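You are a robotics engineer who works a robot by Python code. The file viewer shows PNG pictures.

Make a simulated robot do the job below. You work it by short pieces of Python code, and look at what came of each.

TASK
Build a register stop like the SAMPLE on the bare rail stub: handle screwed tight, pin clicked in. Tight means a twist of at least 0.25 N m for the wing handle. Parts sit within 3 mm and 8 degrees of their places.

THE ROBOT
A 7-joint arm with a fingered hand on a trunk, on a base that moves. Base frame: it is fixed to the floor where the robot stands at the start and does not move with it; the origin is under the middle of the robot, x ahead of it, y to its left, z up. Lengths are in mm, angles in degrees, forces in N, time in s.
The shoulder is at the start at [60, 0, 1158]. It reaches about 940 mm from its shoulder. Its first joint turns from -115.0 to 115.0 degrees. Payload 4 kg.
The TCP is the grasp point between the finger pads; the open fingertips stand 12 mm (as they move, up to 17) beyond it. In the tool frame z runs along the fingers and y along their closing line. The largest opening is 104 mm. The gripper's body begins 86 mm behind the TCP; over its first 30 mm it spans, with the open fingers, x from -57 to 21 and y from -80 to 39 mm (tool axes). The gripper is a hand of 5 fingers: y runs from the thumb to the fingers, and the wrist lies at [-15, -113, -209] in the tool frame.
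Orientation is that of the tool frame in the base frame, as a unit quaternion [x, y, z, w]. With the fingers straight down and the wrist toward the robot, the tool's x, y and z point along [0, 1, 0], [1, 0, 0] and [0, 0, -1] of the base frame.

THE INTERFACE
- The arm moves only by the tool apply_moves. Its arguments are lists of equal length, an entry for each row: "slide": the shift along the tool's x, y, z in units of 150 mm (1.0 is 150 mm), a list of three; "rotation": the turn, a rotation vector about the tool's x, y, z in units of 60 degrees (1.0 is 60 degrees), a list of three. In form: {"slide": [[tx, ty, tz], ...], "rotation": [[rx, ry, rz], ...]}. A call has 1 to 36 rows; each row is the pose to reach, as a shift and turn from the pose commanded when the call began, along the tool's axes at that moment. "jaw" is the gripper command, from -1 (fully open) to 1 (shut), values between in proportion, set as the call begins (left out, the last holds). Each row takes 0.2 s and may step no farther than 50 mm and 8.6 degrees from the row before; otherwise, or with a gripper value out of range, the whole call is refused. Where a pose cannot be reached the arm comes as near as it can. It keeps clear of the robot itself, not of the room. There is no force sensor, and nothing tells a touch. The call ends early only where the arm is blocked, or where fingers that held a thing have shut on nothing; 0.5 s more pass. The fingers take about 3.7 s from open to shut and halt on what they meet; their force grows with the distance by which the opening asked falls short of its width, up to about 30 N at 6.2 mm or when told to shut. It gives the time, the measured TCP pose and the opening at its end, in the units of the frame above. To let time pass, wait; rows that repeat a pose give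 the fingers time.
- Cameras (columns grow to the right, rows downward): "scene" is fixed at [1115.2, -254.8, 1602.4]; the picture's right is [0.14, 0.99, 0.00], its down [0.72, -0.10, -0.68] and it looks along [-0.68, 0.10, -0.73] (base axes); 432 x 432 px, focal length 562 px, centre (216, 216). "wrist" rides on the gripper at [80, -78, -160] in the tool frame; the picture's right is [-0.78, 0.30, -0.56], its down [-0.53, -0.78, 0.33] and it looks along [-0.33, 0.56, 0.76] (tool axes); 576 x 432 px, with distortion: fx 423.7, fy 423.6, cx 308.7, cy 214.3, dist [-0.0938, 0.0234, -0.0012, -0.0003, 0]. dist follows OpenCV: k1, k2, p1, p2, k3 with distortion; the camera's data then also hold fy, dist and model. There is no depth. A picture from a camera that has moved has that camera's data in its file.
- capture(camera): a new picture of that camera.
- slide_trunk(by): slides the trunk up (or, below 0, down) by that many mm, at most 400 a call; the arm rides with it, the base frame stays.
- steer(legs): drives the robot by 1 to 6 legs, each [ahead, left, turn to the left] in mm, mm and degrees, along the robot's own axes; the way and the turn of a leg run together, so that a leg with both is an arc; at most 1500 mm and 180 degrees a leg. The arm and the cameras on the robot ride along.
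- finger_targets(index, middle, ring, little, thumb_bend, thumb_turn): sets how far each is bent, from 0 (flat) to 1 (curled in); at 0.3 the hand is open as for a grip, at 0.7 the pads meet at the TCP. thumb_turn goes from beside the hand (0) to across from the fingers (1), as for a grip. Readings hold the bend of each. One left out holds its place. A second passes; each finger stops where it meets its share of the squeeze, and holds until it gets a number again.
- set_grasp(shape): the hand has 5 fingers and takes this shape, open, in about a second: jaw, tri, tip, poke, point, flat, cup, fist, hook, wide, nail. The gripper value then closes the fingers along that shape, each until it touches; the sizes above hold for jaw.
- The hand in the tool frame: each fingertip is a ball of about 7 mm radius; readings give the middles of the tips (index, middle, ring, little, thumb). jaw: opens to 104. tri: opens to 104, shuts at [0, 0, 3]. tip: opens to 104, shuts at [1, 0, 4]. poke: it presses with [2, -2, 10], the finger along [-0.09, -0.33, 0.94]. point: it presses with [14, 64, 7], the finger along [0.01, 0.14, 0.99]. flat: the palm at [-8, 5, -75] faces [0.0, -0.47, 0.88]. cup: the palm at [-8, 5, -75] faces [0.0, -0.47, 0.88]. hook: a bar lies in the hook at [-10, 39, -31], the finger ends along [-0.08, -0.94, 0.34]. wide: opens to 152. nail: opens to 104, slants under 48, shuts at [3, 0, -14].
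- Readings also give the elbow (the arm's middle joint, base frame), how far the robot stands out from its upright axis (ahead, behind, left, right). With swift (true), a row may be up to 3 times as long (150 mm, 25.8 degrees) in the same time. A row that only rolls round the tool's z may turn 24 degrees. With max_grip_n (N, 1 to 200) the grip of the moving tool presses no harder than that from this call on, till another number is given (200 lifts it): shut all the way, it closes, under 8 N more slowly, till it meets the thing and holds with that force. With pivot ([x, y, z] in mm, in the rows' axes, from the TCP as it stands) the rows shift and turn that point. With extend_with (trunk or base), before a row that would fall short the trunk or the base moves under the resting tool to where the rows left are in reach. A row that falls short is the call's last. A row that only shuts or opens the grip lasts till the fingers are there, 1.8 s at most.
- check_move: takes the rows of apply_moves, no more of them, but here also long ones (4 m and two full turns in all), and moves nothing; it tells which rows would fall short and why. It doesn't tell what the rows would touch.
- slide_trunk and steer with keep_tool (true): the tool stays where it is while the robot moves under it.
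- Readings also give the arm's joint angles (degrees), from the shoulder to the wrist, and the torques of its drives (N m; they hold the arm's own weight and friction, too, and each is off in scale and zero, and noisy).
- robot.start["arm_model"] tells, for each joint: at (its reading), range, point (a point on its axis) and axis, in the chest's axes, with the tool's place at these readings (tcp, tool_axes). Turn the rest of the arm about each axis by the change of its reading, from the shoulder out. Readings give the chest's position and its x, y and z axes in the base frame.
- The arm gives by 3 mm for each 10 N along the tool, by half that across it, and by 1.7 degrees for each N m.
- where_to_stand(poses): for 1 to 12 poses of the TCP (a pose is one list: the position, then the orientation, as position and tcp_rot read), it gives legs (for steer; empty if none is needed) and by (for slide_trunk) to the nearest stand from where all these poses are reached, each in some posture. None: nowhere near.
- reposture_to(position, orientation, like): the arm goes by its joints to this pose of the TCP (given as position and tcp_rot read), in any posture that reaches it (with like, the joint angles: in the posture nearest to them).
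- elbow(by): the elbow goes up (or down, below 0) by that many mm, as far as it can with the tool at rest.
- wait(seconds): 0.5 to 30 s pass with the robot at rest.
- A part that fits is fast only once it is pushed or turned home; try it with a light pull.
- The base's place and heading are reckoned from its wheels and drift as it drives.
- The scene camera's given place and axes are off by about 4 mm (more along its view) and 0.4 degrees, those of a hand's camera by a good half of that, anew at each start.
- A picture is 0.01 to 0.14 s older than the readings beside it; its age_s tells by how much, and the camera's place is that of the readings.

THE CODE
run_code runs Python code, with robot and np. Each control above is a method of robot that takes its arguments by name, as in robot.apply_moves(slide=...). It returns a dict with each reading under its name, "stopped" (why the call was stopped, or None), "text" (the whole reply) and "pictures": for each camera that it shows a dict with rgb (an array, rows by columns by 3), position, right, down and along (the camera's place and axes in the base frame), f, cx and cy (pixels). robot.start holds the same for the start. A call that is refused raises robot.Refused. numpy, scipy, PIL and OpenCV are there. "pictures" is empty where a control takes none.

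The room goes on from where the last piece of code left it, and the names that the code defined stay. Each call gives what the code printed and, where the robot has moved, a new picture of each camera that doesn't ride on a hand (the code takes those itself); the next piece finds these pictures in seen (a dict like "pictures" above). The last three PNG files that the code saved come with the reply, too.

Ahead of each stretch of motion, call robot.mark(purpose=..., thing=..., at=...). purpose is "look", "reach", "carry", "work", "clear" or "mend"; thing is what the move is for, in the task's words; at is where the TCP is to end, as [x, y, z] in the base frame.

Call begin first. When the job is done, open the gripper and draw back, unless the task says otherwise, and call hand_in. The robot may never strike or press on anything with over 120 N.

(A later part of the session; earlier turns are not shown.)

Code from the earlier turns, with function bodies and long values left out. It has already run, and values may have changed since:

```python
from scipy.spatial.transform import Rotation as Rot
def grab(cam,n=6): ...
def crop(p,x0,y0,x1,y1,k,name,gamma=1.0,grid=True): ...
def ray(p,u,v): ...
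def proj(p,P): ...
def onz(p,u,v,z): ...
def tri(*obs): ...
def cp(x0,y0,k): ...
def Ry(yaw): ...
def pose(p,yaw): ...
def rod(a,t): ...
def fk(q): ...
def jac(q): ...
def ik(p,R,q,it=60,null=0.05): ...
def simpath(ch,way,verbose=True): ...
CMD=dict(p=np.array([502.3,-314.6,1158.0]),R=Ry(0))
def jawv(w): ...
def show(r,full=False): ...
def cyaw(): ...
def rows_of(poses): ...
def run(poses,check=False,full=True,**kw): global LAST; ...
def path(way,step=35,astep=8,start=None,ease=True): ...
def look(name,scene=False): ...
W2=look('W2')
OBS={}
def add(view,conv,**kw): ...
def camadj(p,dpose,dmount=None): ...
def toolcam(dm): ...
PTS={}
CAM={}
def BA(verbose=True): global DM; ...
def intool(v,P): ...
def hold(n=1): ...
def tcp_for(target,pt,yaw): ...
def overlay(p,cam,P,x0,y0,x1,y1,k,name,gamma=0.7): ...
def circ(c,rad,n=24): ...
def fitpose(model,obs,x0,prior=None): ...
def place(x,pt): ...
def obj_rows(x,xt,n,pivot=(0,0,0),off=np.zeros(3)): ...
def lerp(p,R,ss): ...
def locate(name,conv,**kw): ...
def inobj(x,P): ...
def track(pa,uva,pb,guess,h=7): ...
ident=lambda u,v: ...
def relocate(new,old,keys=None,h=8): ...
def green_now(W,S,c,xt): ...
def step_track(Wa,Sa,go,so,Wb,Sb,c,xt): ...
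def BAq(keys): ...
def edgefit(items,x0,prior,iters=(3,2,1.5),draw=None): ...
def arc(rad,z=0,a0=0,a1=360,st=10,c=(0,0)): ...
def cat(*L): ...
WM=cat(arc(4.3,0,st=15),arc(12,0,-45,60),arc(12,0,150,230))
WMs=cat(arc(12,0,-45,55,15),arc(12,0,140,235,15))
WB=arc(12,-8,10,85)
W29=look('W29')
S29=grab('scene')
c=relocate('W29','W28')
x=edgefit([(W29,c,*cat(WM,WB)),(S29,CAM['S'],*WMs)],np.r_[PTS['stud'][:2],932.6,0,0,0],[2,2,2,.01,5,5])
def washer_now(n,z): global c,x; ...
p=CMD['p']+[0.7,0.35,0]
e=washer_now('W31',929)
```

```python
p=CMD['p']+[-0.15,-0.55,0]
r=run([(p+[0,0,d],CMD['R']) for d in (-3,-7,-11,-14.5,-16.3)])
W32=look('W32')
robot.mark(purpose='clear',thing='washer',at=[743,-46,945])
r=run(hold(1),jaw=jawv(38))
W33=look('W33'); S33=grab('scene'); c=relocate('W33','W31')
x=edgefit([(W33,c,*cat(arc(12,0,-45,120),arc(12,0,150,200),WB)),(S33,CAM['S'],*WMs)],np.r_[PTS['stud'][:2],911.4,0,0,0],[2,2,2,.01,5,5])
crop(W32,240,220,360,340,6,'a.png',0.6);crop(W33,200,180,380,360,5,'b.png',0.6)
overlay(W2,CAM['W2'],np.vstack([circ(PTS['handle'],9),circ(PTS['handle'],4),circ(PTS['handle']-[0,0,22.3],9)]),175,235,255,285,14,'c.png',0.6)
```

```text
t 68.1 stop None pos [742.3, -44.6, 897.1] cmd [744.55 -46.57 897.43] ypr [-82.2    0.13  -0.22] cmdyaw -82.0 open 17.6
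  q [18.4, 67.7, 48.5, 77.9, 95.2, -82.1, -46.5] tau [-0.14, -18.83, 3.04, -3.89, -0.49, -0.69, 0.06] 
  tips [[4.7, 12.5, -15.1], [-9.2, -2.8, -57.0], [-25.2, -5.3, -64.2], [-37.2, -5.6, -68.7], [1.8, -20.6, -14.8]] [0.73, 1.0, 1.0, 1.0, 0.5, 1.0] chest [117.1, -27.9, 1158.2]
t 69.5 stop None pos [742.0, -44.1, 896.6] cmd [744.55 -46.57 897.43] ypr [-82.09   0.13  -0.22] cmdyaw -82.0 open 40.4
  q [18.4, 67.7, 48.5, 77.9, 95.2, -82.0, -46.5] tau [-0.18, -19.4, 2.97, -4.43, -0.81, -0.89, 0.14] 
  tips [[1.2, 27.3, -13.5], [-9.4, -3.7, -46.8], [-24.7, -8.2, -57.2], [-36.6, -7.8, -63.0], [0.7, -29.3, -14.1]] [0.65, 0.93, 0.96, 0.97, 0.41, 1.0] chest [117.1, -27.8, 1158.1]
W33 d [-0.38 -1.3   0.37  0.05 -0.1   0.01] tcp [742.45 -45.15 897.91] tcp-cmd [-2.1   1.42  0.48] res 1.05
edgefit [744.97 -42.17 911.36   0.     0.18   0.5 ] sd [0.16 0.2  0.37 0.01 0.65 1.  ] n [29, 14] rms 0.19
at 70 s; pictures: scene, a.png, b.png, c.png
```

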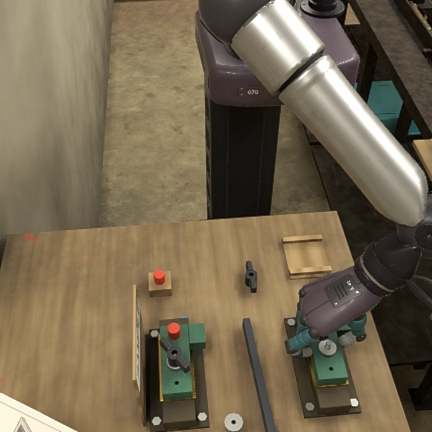

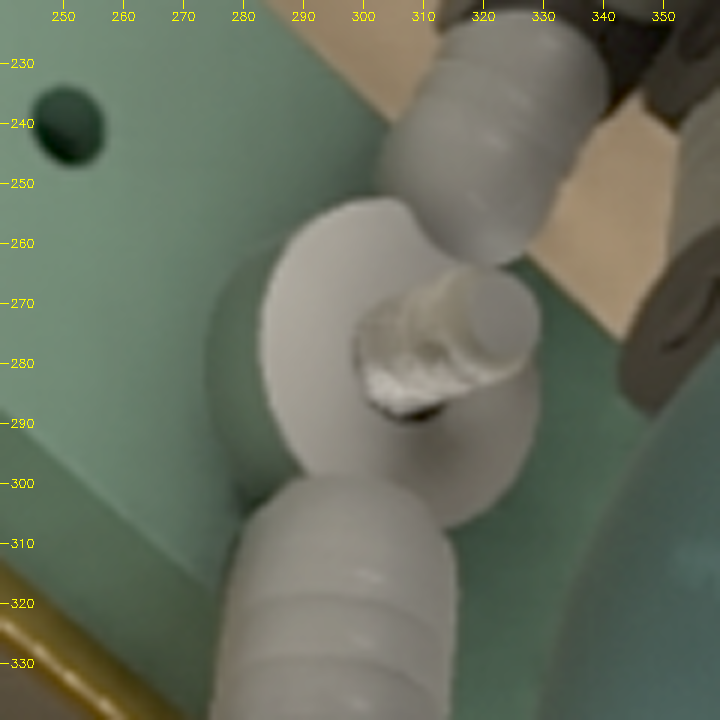

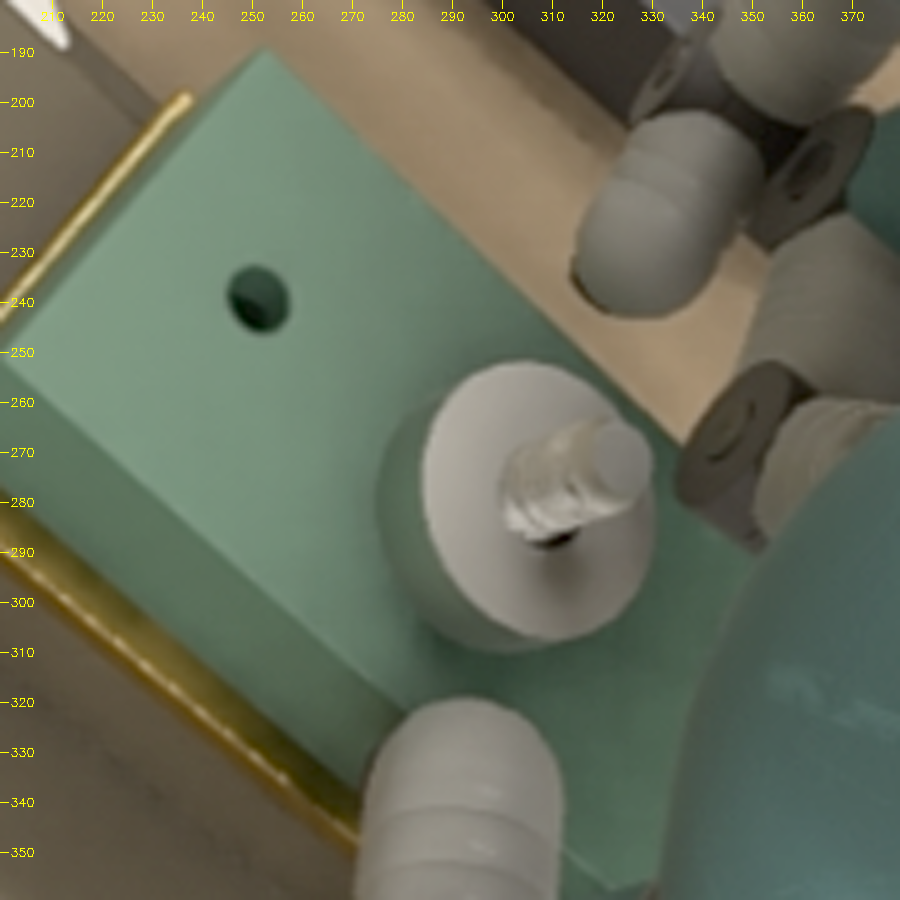

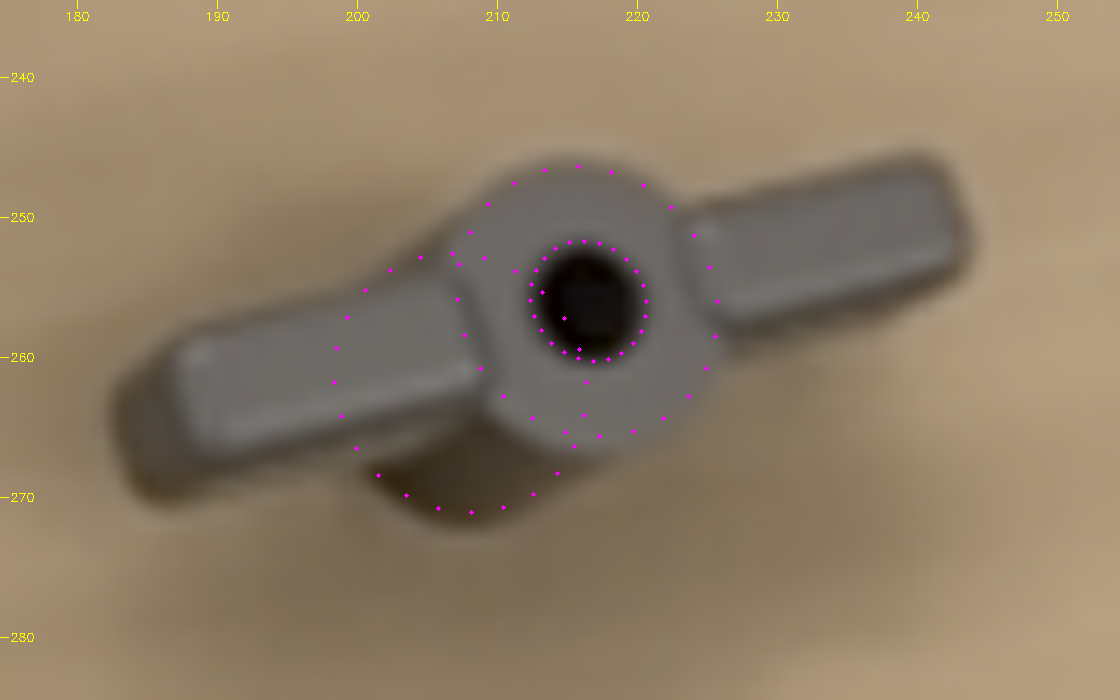

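```python
ch=cp(175,235,14); a=onz(CAM['W2'],*ch(190,402),870.5); b=onz(CAM['W2'],*ch(955,205),870.5); hy=np.degrees(np.arctan2(*(b-a)[1::-1])); print(a,b,np.linalg.norm(b-a),hy)
r=run(lerp([742,-48,945],Ry(-83),[0.15,0.5,0.85,1]))
robot.mark(purpose='reach',thing='wing handle',at=[575.7,-114.8,867])
r=robot.set_grasp(shape='tri')
yaw=hy-90; hp=PTS['handle']-[-0.8,1.0,1]
pp=path([((700,-65,952),-85),(hp+[12,5,62],yaw),(hp+[0,0,32],yaw)],step=24)
run(pp,check=True); r=run(pp,jaw=jawv(38))
W34=look('W34'); S34=grab('scene'); crop(W34,0,0,576,432,2,'c.png',0.8); crop(W34,170,200,360,380,6,'a.png',0.6)
```

```text
[ 547.9 -114.2  870.5] [ 603.67 -115.11  870.5 ] 55.77078674996372 -0.9414546650488961
t 70.8 stop None pos [739.9, -46.9, 945.6] cmd [742. -48. 945.] ypr [-82.89   0.01  -0.11] cmdyaw -83.0 open 38.1
  q [19.6, 62.8, 50.7, 78.5, 98.5, -85.2, -49.1] tau [-0.62, -18.89, 3.59, -4.76, -0.56, -0.75, 0.02] 
  tips [[1.2, 27.3, -13.5], [-9.4, -3.7, -46.8], [-24.6, -7.4, -53.9], [-37.0, -7.8, -62.1], [0.4, -27.6, -15.4]] [0.65, 0.93, 0.95, 0.96, 0.44, 1.0] chest [117.1, -27.9, 1158.1]
every row is in reach
fingertips at the last pose, as now bent (base frame): [[581.0, -172.0, 900.0], [565.0, -168.0, 899.0], [549.0, -107.0, 958.0], [537.0, -106.0, 965.0], [576.0, -56.0, 901.0]]
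t 74.3 stop None pos [574.2, -115.4, 903.3] cmd [ 576.47 -115.79  901.75] ypr [-90.69   0.11  -0.  ] cmdyaw -90.9 open 36.0
  q [36.2, 54.8, 50.2, 112.8, 95.6, -77.0, -26.2] tau [-0.71, -13.98, 2.63, -2.98, -0.42, -0.87, 0.1] 
  tips [[8.9, 25.7, 3.8], [-8.7, 25.6, 4.0], [-24.6, -7.4, -53.9], [-36.5, -8.0, -62.0], [-0.4, -26.8, 3.3]] [0.55, 0.55, 0.95, 0.96, 0.57, 1.0] chest [116.7, -28.4, 1158.4]
at 74 s; pictures: scene, c.png, a.png
```

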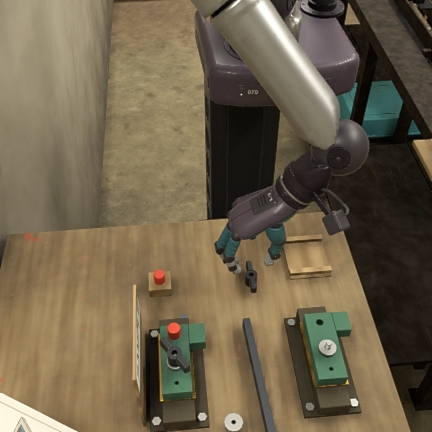

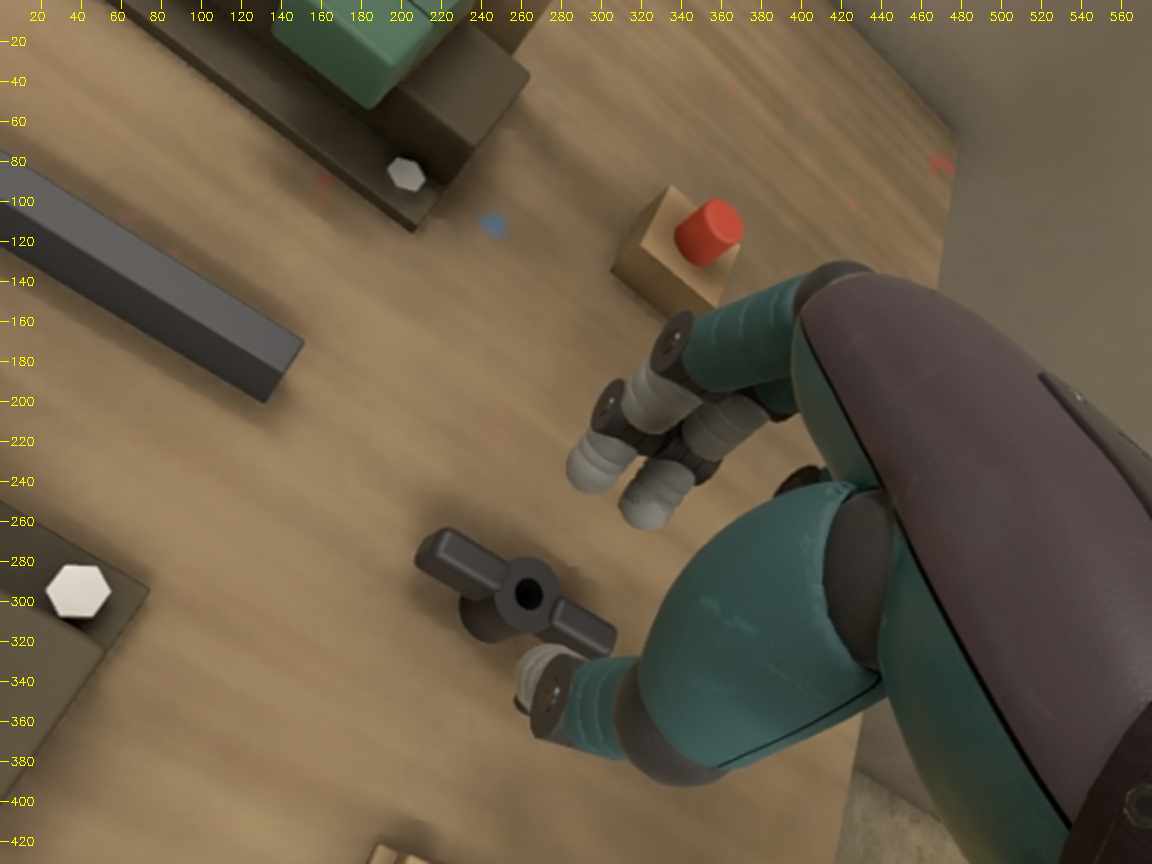

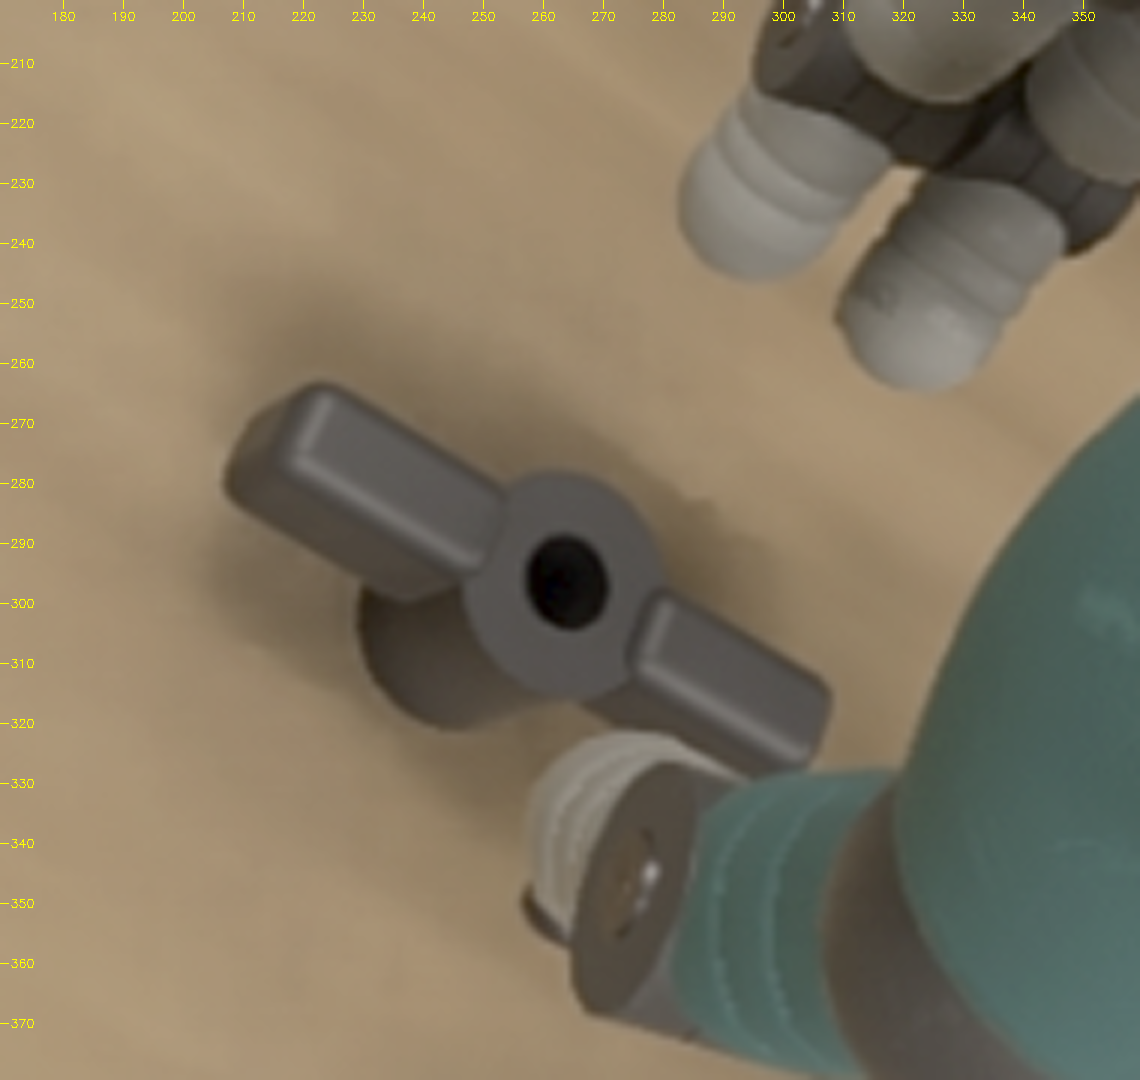

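```python
add('W34',cp(170,200,6),handle=(567,582))
add('W34',cp(0,0,2),bolt1=(78.5,591),S_b4=(406.5,174),base_c=(150,590),blue=(493,225),pb4=(670,185))
for k in OBS:
    for v in ('W33','W31','W30','W29','W18','W19'): OBS[k].pop(v,None)
BAq(['handle','stud','bolt1','pin_top','red1']); c=CAM['W34']; ht=intool('W34',PTS['handle']); print(ht)
TC=toolcam(DM); print(onz(TC,*cp(170,200,6)(755,207),4),onz(TC,*cp(170,200,6)(919,314),4))
p=CMD['p']+CMD['R'].apply(ht-[0,0,-3.3])
r=run(lerp(p,CMD['R'],[0.15,0.5,0.85,1]))
W35=look('W35'); ht=onz(TC,*track(W34,OBS['handle']['W34'],W35,proj(TC,[0,0,-3.3])[0],11)[0],-3.3); print(ht)
r=run(hold(1),jaw=1,max_grip_n=16)
W36=look('W36'); crop(W35,200,200,380,370,5,'a.png',0.6); crop(W36,200,200,380,370,6,'b.png',0.6)
```

```text
scene [ 2.31  4.73 -1.73 -0.16  0.08 -0.21] mount [-1.74 -3.1  -0.88  0.1  -0.18 -0.03]
W34 [-0.57  0.29 -0.47  0.04  0.04 -0.09] tcp-cmd [-0.62  0.76  1.69] rms 0.13
pin_top [ 564.37 -262.79  885.29] 4 0.40
handle [ 575.72 -114.81  870.76] 4 0.24
bolt1 [666.76 -69.37 859.45] 10 0.36
red1 [ 481.21 -384.84  848.34] 4 0.60
stud [746.   -42.36 923.53] 7 0.24
[-0.06 -0.29 32.68]
[ 8.58 24.08  4.  ] [-8.91 24.24  4.  ]
t 75.5 stop None pos [575.0, -114.7, 866.6] cmd [ 576.41 -115.5   865.77] ypr [-90.69  -0.    -0.11] cmdyaw -90.9 open 36.0
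  q [33.9, 59.6, 46.5, 111.7, 91.7, -75.3, -22.7] tau [-0.48, -14.59, 2.52, -2.19, -0.41, -0.79, 0.11] 
  tips [[8.9, 25.7, 3.8], [-8.7, 25.6, 4.0], [-24.6, -7.4, -53.9], [-36.5, -8.0, -62.0], [-0.4, -26.8, 3.3]] [0.55, 0.55, 0.95, 0.96, 0.57, 1.0] chest [116.8, -28.4, 1158.4]
[ 0.03 -0.51 -3.3 ]
t 77.5 stop None pos [574.8, -114.9, 866.7] cmd [ 576.41 -115.5   865.77] ypr [-90.69  -0.    -0.11] cmdyaw -90.9 open 10.6
  q [34.0, 59.5, 46.5, 111.7, 91.8, -75.4, -22.7] tau [-0.19, -15.22, 2.72, -2.29, -0.26, -0.84, 0.09] 
  tips [[9.1, 13.5, 5.3], [-9.4, 12.2, 3.4], [-25.6, -6.6, -60.5], [-36.2, -6.9, -65.9], [0.1, -14.1, 2.9]] [0.64, 0.67, 0.98, 0.99, 0.65, 1.0] chest [116.8, -28.4, 1158.4]
at 77 s; pictures: scene, a.png, b.png
```

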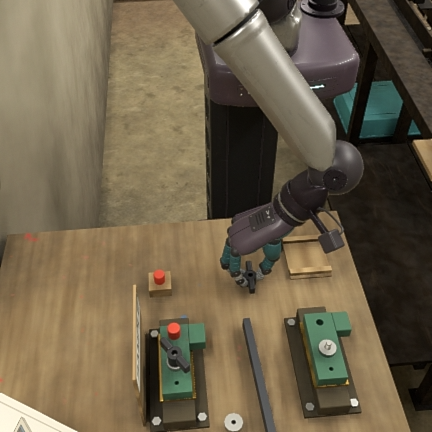

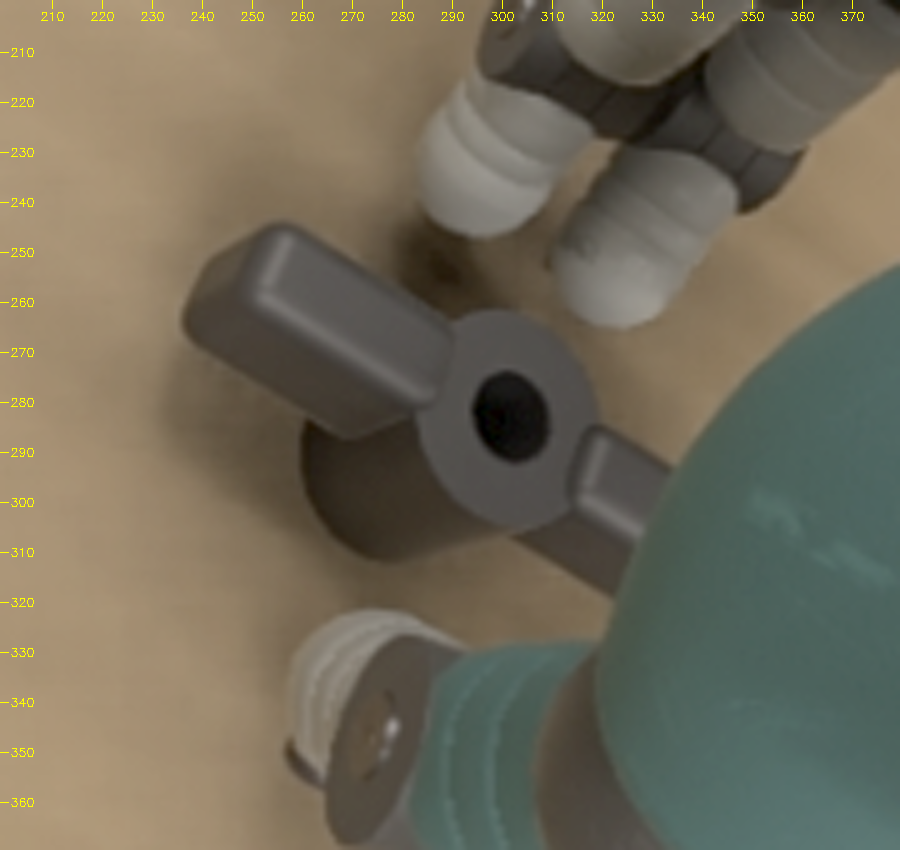

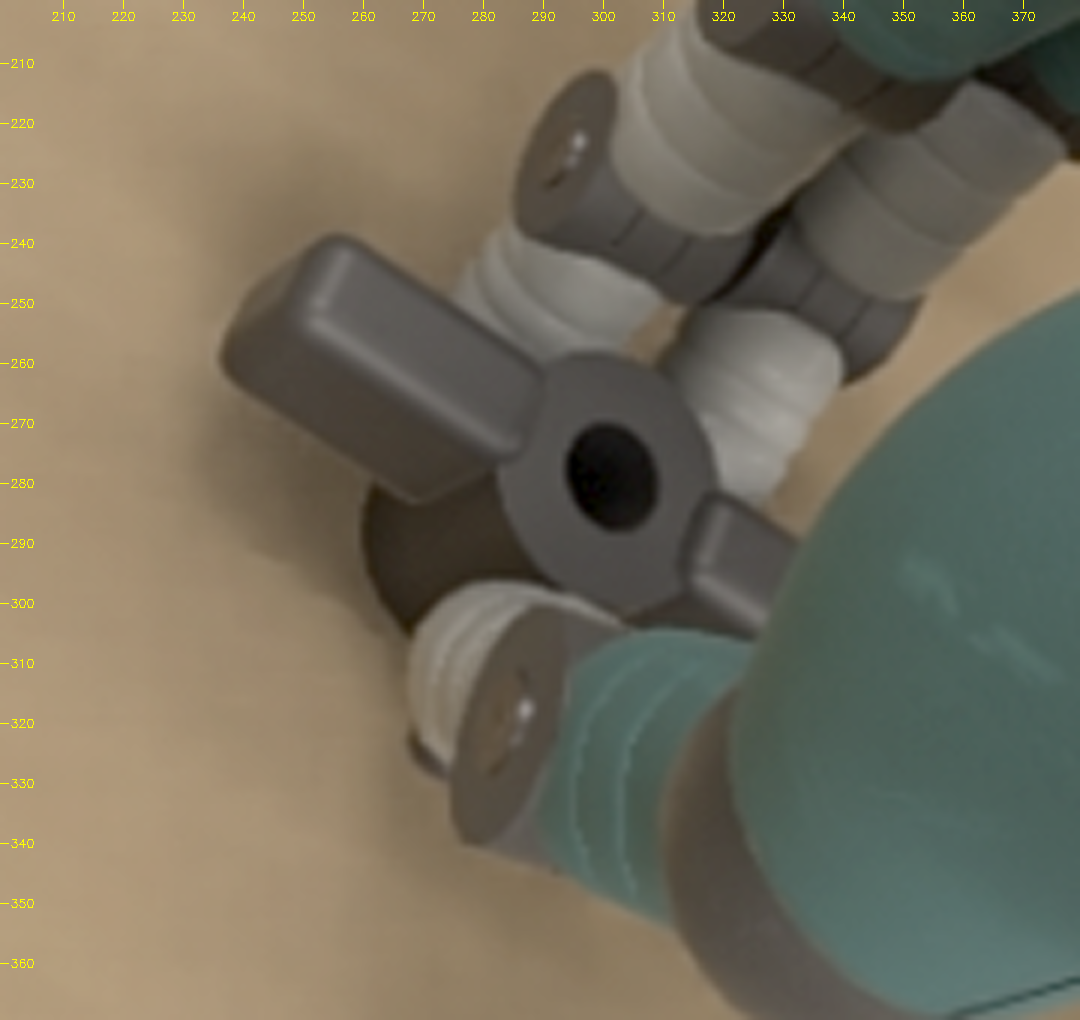

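```python
robot.mark(purpose='carry',thing='wing handle',at=[746,-43,942])
p=CMD['p'].copy()
r=run([(p+[0,0,4],CMD['R']),(p+[0,0,15],CMD['R']),(p+[2,1,38],Ry(yaw+2)),(p+[8,3,62],Ry(yaw+6)),(p+[15,6,75],Ry(yaw+10))])
W37=look('W37'); S37=grab('scene'); crop(W37,0,0,576,432,2,'c.png',0.8); crop(W37,220,220,350,330,8,'a.png',0.5); crop(S37,230,225,290,280,16,'b.png',0.6)
```

```text
t 79.6 stop None pos [588.0, -108.2, 943.0] cmd [ 591.41 -109.5   940.77] ypr [-80.82   0.02  -0.23] cmdyaw -80.9 open 10.6
  q [38.7, 49.4, 54.5, 114.0, 95.3, -75.7, -36.3] tau [-0.87, -13.42, 2.51, -3.59, -0.6, -0.82, 0.11] 
  tips [[9.1, 13.5, 5.3], [-9.4, 12.2, 3.4], [-25.0, -5.2, -65.2], [-36.5, -5.8, -69.6], [0.1, -14.1, 2.9]] [0.64, 0.67, 1.0, 1.0, 0.65, 1.0] chest [116.6, -28.4, 1158.4]
at 80 s; pictures: scene, c.png, a.png, b.png
```

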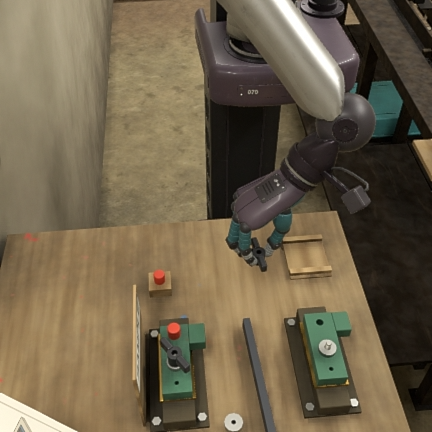

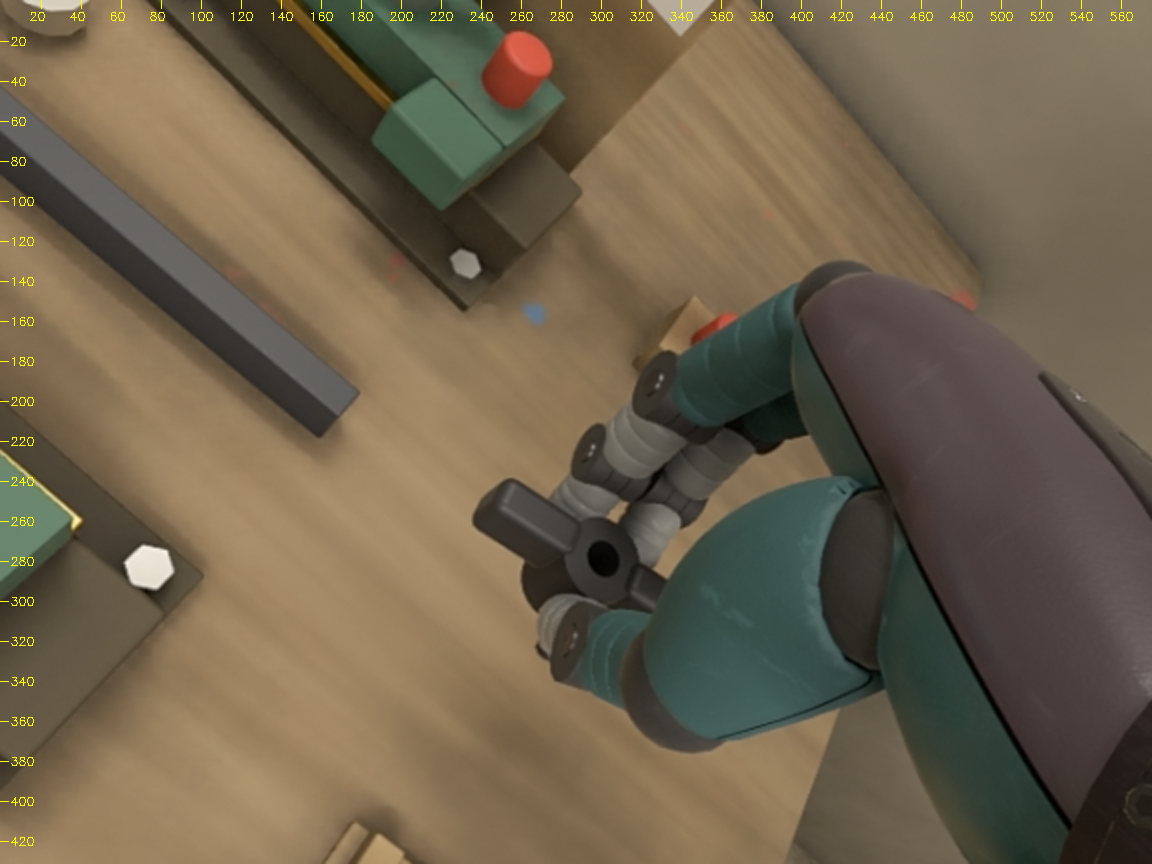

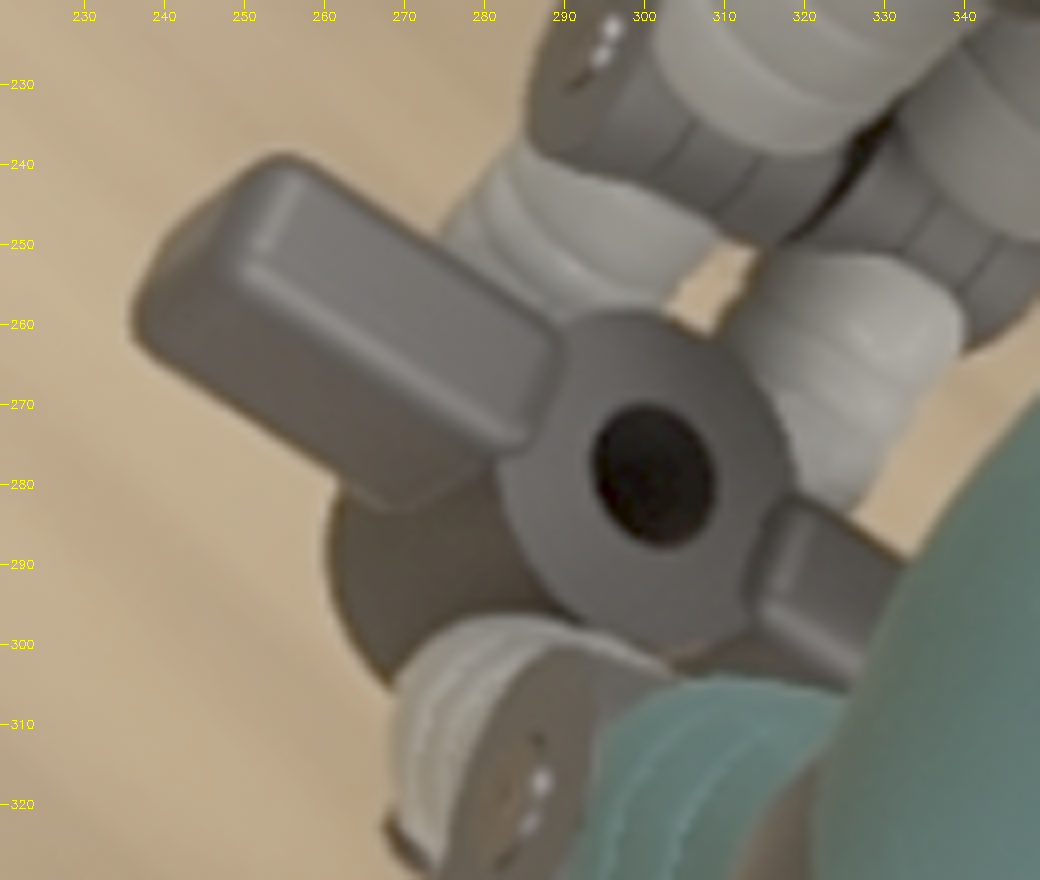

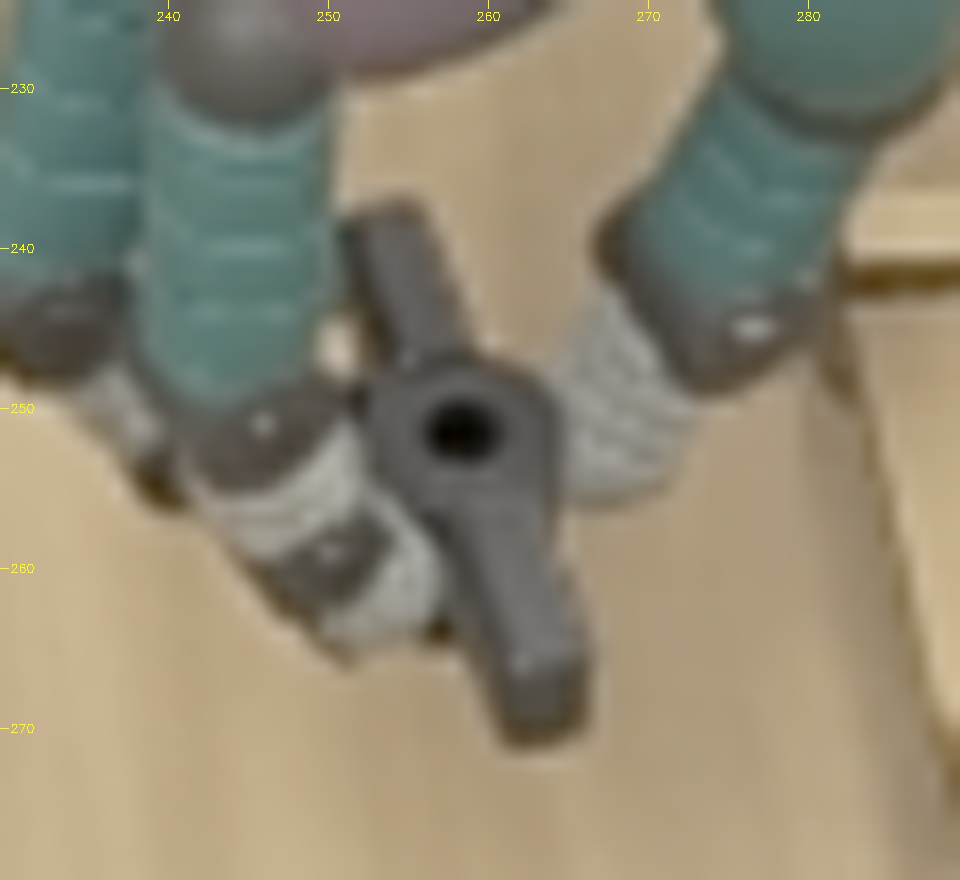

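```python
c=locate('W37',cp(0,0,2),bolt1=(149.5,567),S_b4=(465.5,263.5),base_c=(204,575),blue=(534,313),pb4=(695,296),S_pin=(529.5,55))
P,e=tri((c,*cp(220,220,8)(653.5,475)),(CAM['S'],*cp(230,225,16)(463,431))); print(P,e,intool('W37',P))
UC=dict(TC); Fm=np.array([1,-1,-1.])
for k in('position','right','down','along'): UC[k]=TC[k]*Fm
def HM(rh=3.95,ro=9.7,h=22.3): return cat(arc(rh,0,st=12),arc(ro,0,-145,-40),arc(ro,-h,8,68,4))
for ro in (9.5,9.7,10):
    x35=edgefit([(W35,UC,*cat(HM(ro=ro),arc(ro,-22.3,68,125,4)))],[0,0.4,3.3,0,0,0],[2,2,.1,.01,5,5])
x35=edgefit([(W35,UC,*HM())],[0,0.4,3.3,0,0,0],[2,2,.1,.01,5,5])
x37=edgefit([(W37,UC,*HM())],np.r_[intool('W37',P)*Fm,0,0,0],[2,2,.2,.01,5,5]); print(place(x37,[0,0,-22.3]))
overlay(W37,UC,place(x37,HM()[0]),220,220,350,330,8,'a.png',0.5)
overlay(W35,UC,place(x35,cat(HM(),arc(9.7,-22.3,68,125,4))[0]),220,220,350,330,8,'b.png',0.5)
```

```text
W37 d [ 0.71 -0.04  0.96  0.02  0.04  0.07] tcp [ 590.52 -108.61  942.19] tcp-cmd [-0.88  0.89  1.42] res 0.55
[ 591.54 -109.52  945.52] [0.03, 0.03] [ 0.85  1.07 -3.33]
edgefit [ 0.03  0.47  3.39  0.   -0.07  1.41] sd [0.12 0.13 0.16 0.01 0.39 0.39] n [70] rms 0.48
edgefit [0.02 0.49 3.38 0.   0.27 0.66] sd [0.11 0.12 0.14 0.01 0.38 0.36] n [71] rms 0.40
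edgefit [-0.06  0.6   3.34  0.    0.64 -0.64] sd [0.1  0.09 0.11 0.01 0.36 0.29] n [71] rms 0.34
edgefit [ 0.01  0.51  3.37  0.   -0.14 -0.08] sd [0.11 0.12 0.14 0.01 0.49 0.66] n [56] rms 0.44
edgefit [ 1.59 -0.34  4.72  0.    2.63  0.84] sd [0.4  0.47 0.83 0.01 0.55 0.68] n [55] rms 0.54
[  0.57  -0.01 -17.55]
at 80 s; pictures: a.png, b.png
```

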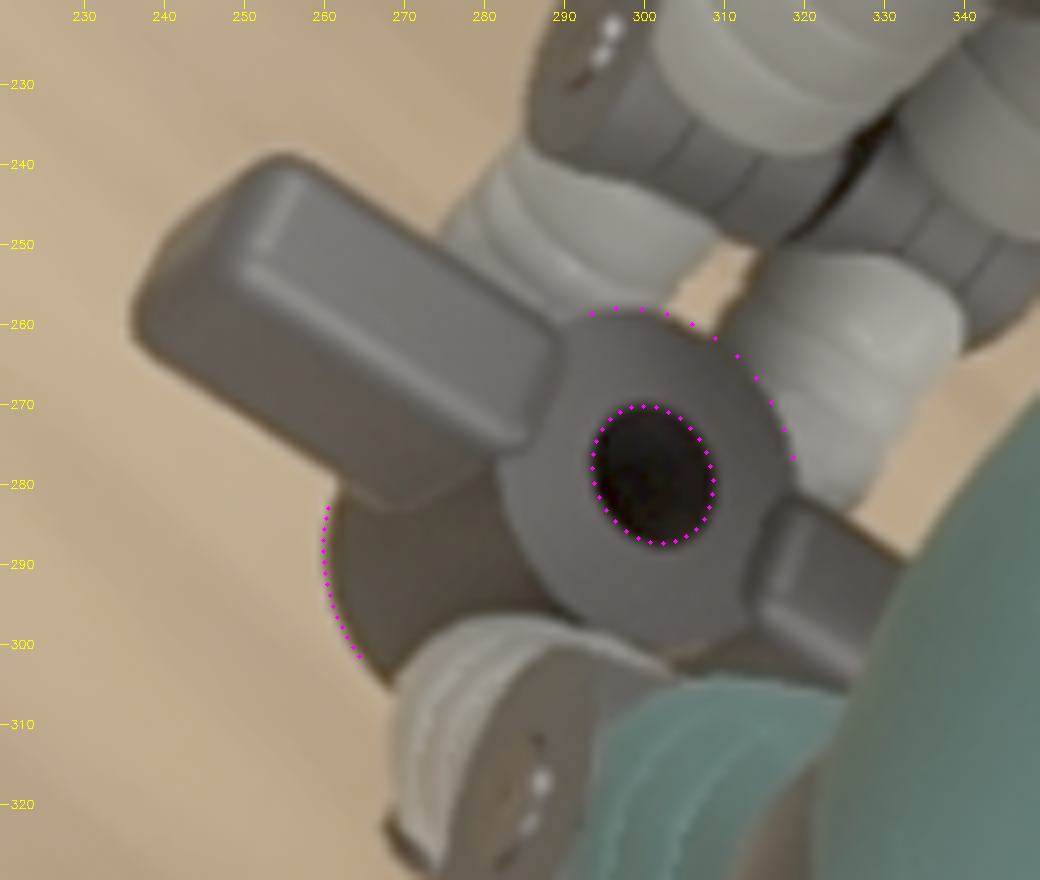

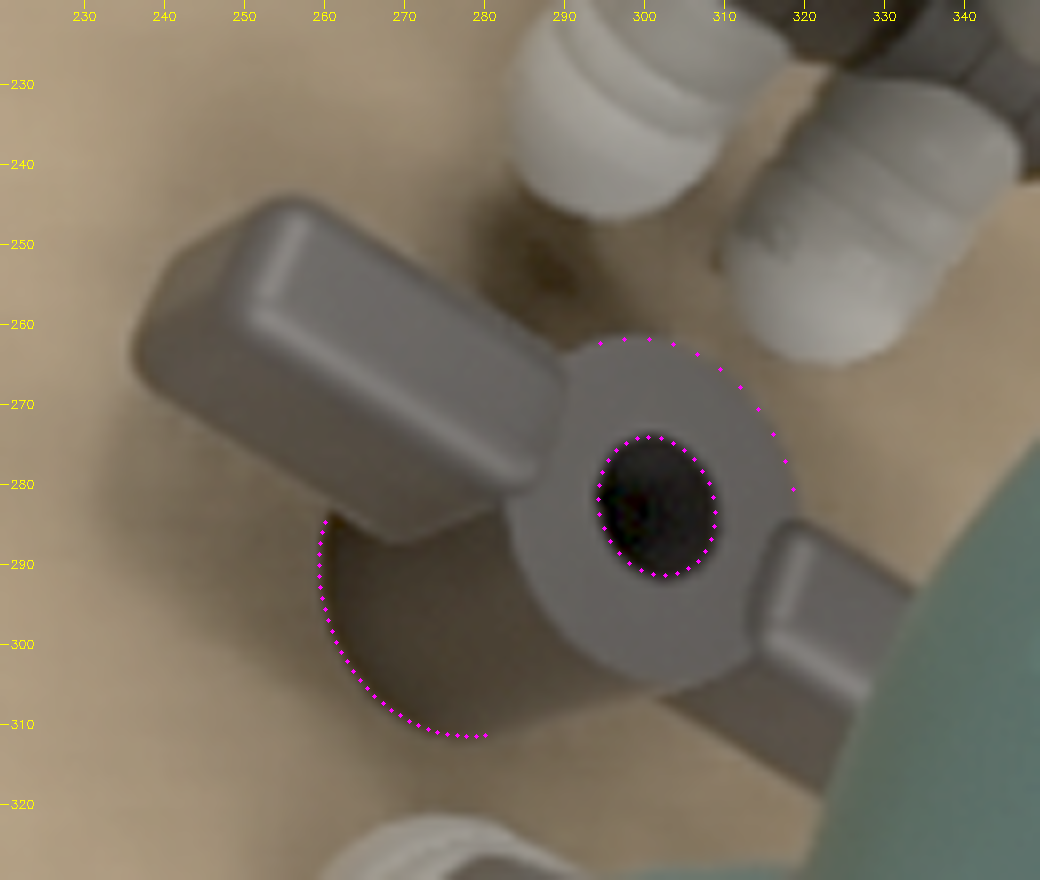

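```python
HMOD=HM(4.1,10,22)
def handle_inhand(W,z=3.33):
    x=edgefit([(W,UC,*HMOD)],[0.85,-1.07,z,0,2,0.5],[2,2,.005,.005,5,5]); return x
x35=edgefit([(W35,UC,*HMOD)],[0,0.4,3.3,0,0,0],[2,2,.005,.005,5,5])
x37=handle_inhand(W37); x37[4:]-=x35[4:]
def axis_tool(xh): return place(xh,[0,0,-22])*Fm, (place(xh,[0,0,-22])-xh[:3])*Fm/22
hb,hax=axis_tool(x37); print(hb,hax)
def Rh(yaw,hax):
    v=np.cross(hax,[0,0,1.]); return Ry(yaw)*Rot.from_rotvec(v/np.linalg.norm(v)*np.arcsin(np.linalg.norm(v)))
Rt=Rh(90,hax); print(Rt.apply(hax))
pc=PTS['stud']+[0,0,5]-Rt.apply(hb)-np.array([-2.6,2.3,0.5]); print(pc)
pp=path([((650,-85,968),-20),(pc+[-10,-5,22],80),(pc,90)],step=14,astep=8.3)
dR=(Ry(90).inv()*Rt).as_rotvec(); pp=[(p,R*Rot.from_rotvec(dR*(i+1)/len(pp))) for i,(p,R) in enumerate(pp)]
print(len(pp)); run(pp,check=True); r=run(pp)
W38=look('W38'); S38=grab('scene'); crop(W38,0,0,576,432,2,'c.png',0.8); crop(W38,30,150,350,432,4,'a.png',0.6); crop(S38,295,305,365,375,14,'b.png',0.7)
```

```text
edgefit [-0.12  0.54  3.3  -0.    0.16 -0.04] sd [0.06 0.06 0.01 0.01 0.44 0.55] n [56] rms 0.20
edgefit [ 0.84 -1.01  3.33 -0.    2.71  1.43] sd [0.07 0.06 0.01 0.   0.44 0.55] n [55] rms 0.25
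[-0.14  0.45 18.64] [-0.04 -0.03  1.  ]
[-0. -0. -1.]
[749.29 -45.59 946.64]
23
every row is in reach
fingertips at the last pose, as now bent (base frame): [[738.0, -31.0, 943.0], [756.0, -32.0, 944.0], [775.0, -51.0, 1011.0], [787.0, -52.0, 1015.0], [747.0, -58.0, 944.0]]
t 85.5 stop None pos [747.6, -43.6, 945.8] cmd [749.29 -45.59 946.64] ypr [89.97 -1.37  2.75] cmdyaw 90.0 open 11.4
  q [20.1, 61.6, 15.0, 59.2, 25.0, 72.5, -110.9] tau [-0.26, -21.18, 0.92, -6.29, 0.7, 0.23, 0.04] 
  tips [[9.2, 12.5, 4.5], [-10.1, 10.5, 2.5], [-24.6, -3.8, -65.4], [-36.5, -5.8, -69.6], [0.1, -14.1, 2.9]] [0.65, 0.67, 1.0, 1.0, 0.65, 1.0] chest [118.5, -28.1, 1157.4]
at 85 s; pictures: scene, c.png, a.png, b.png
```

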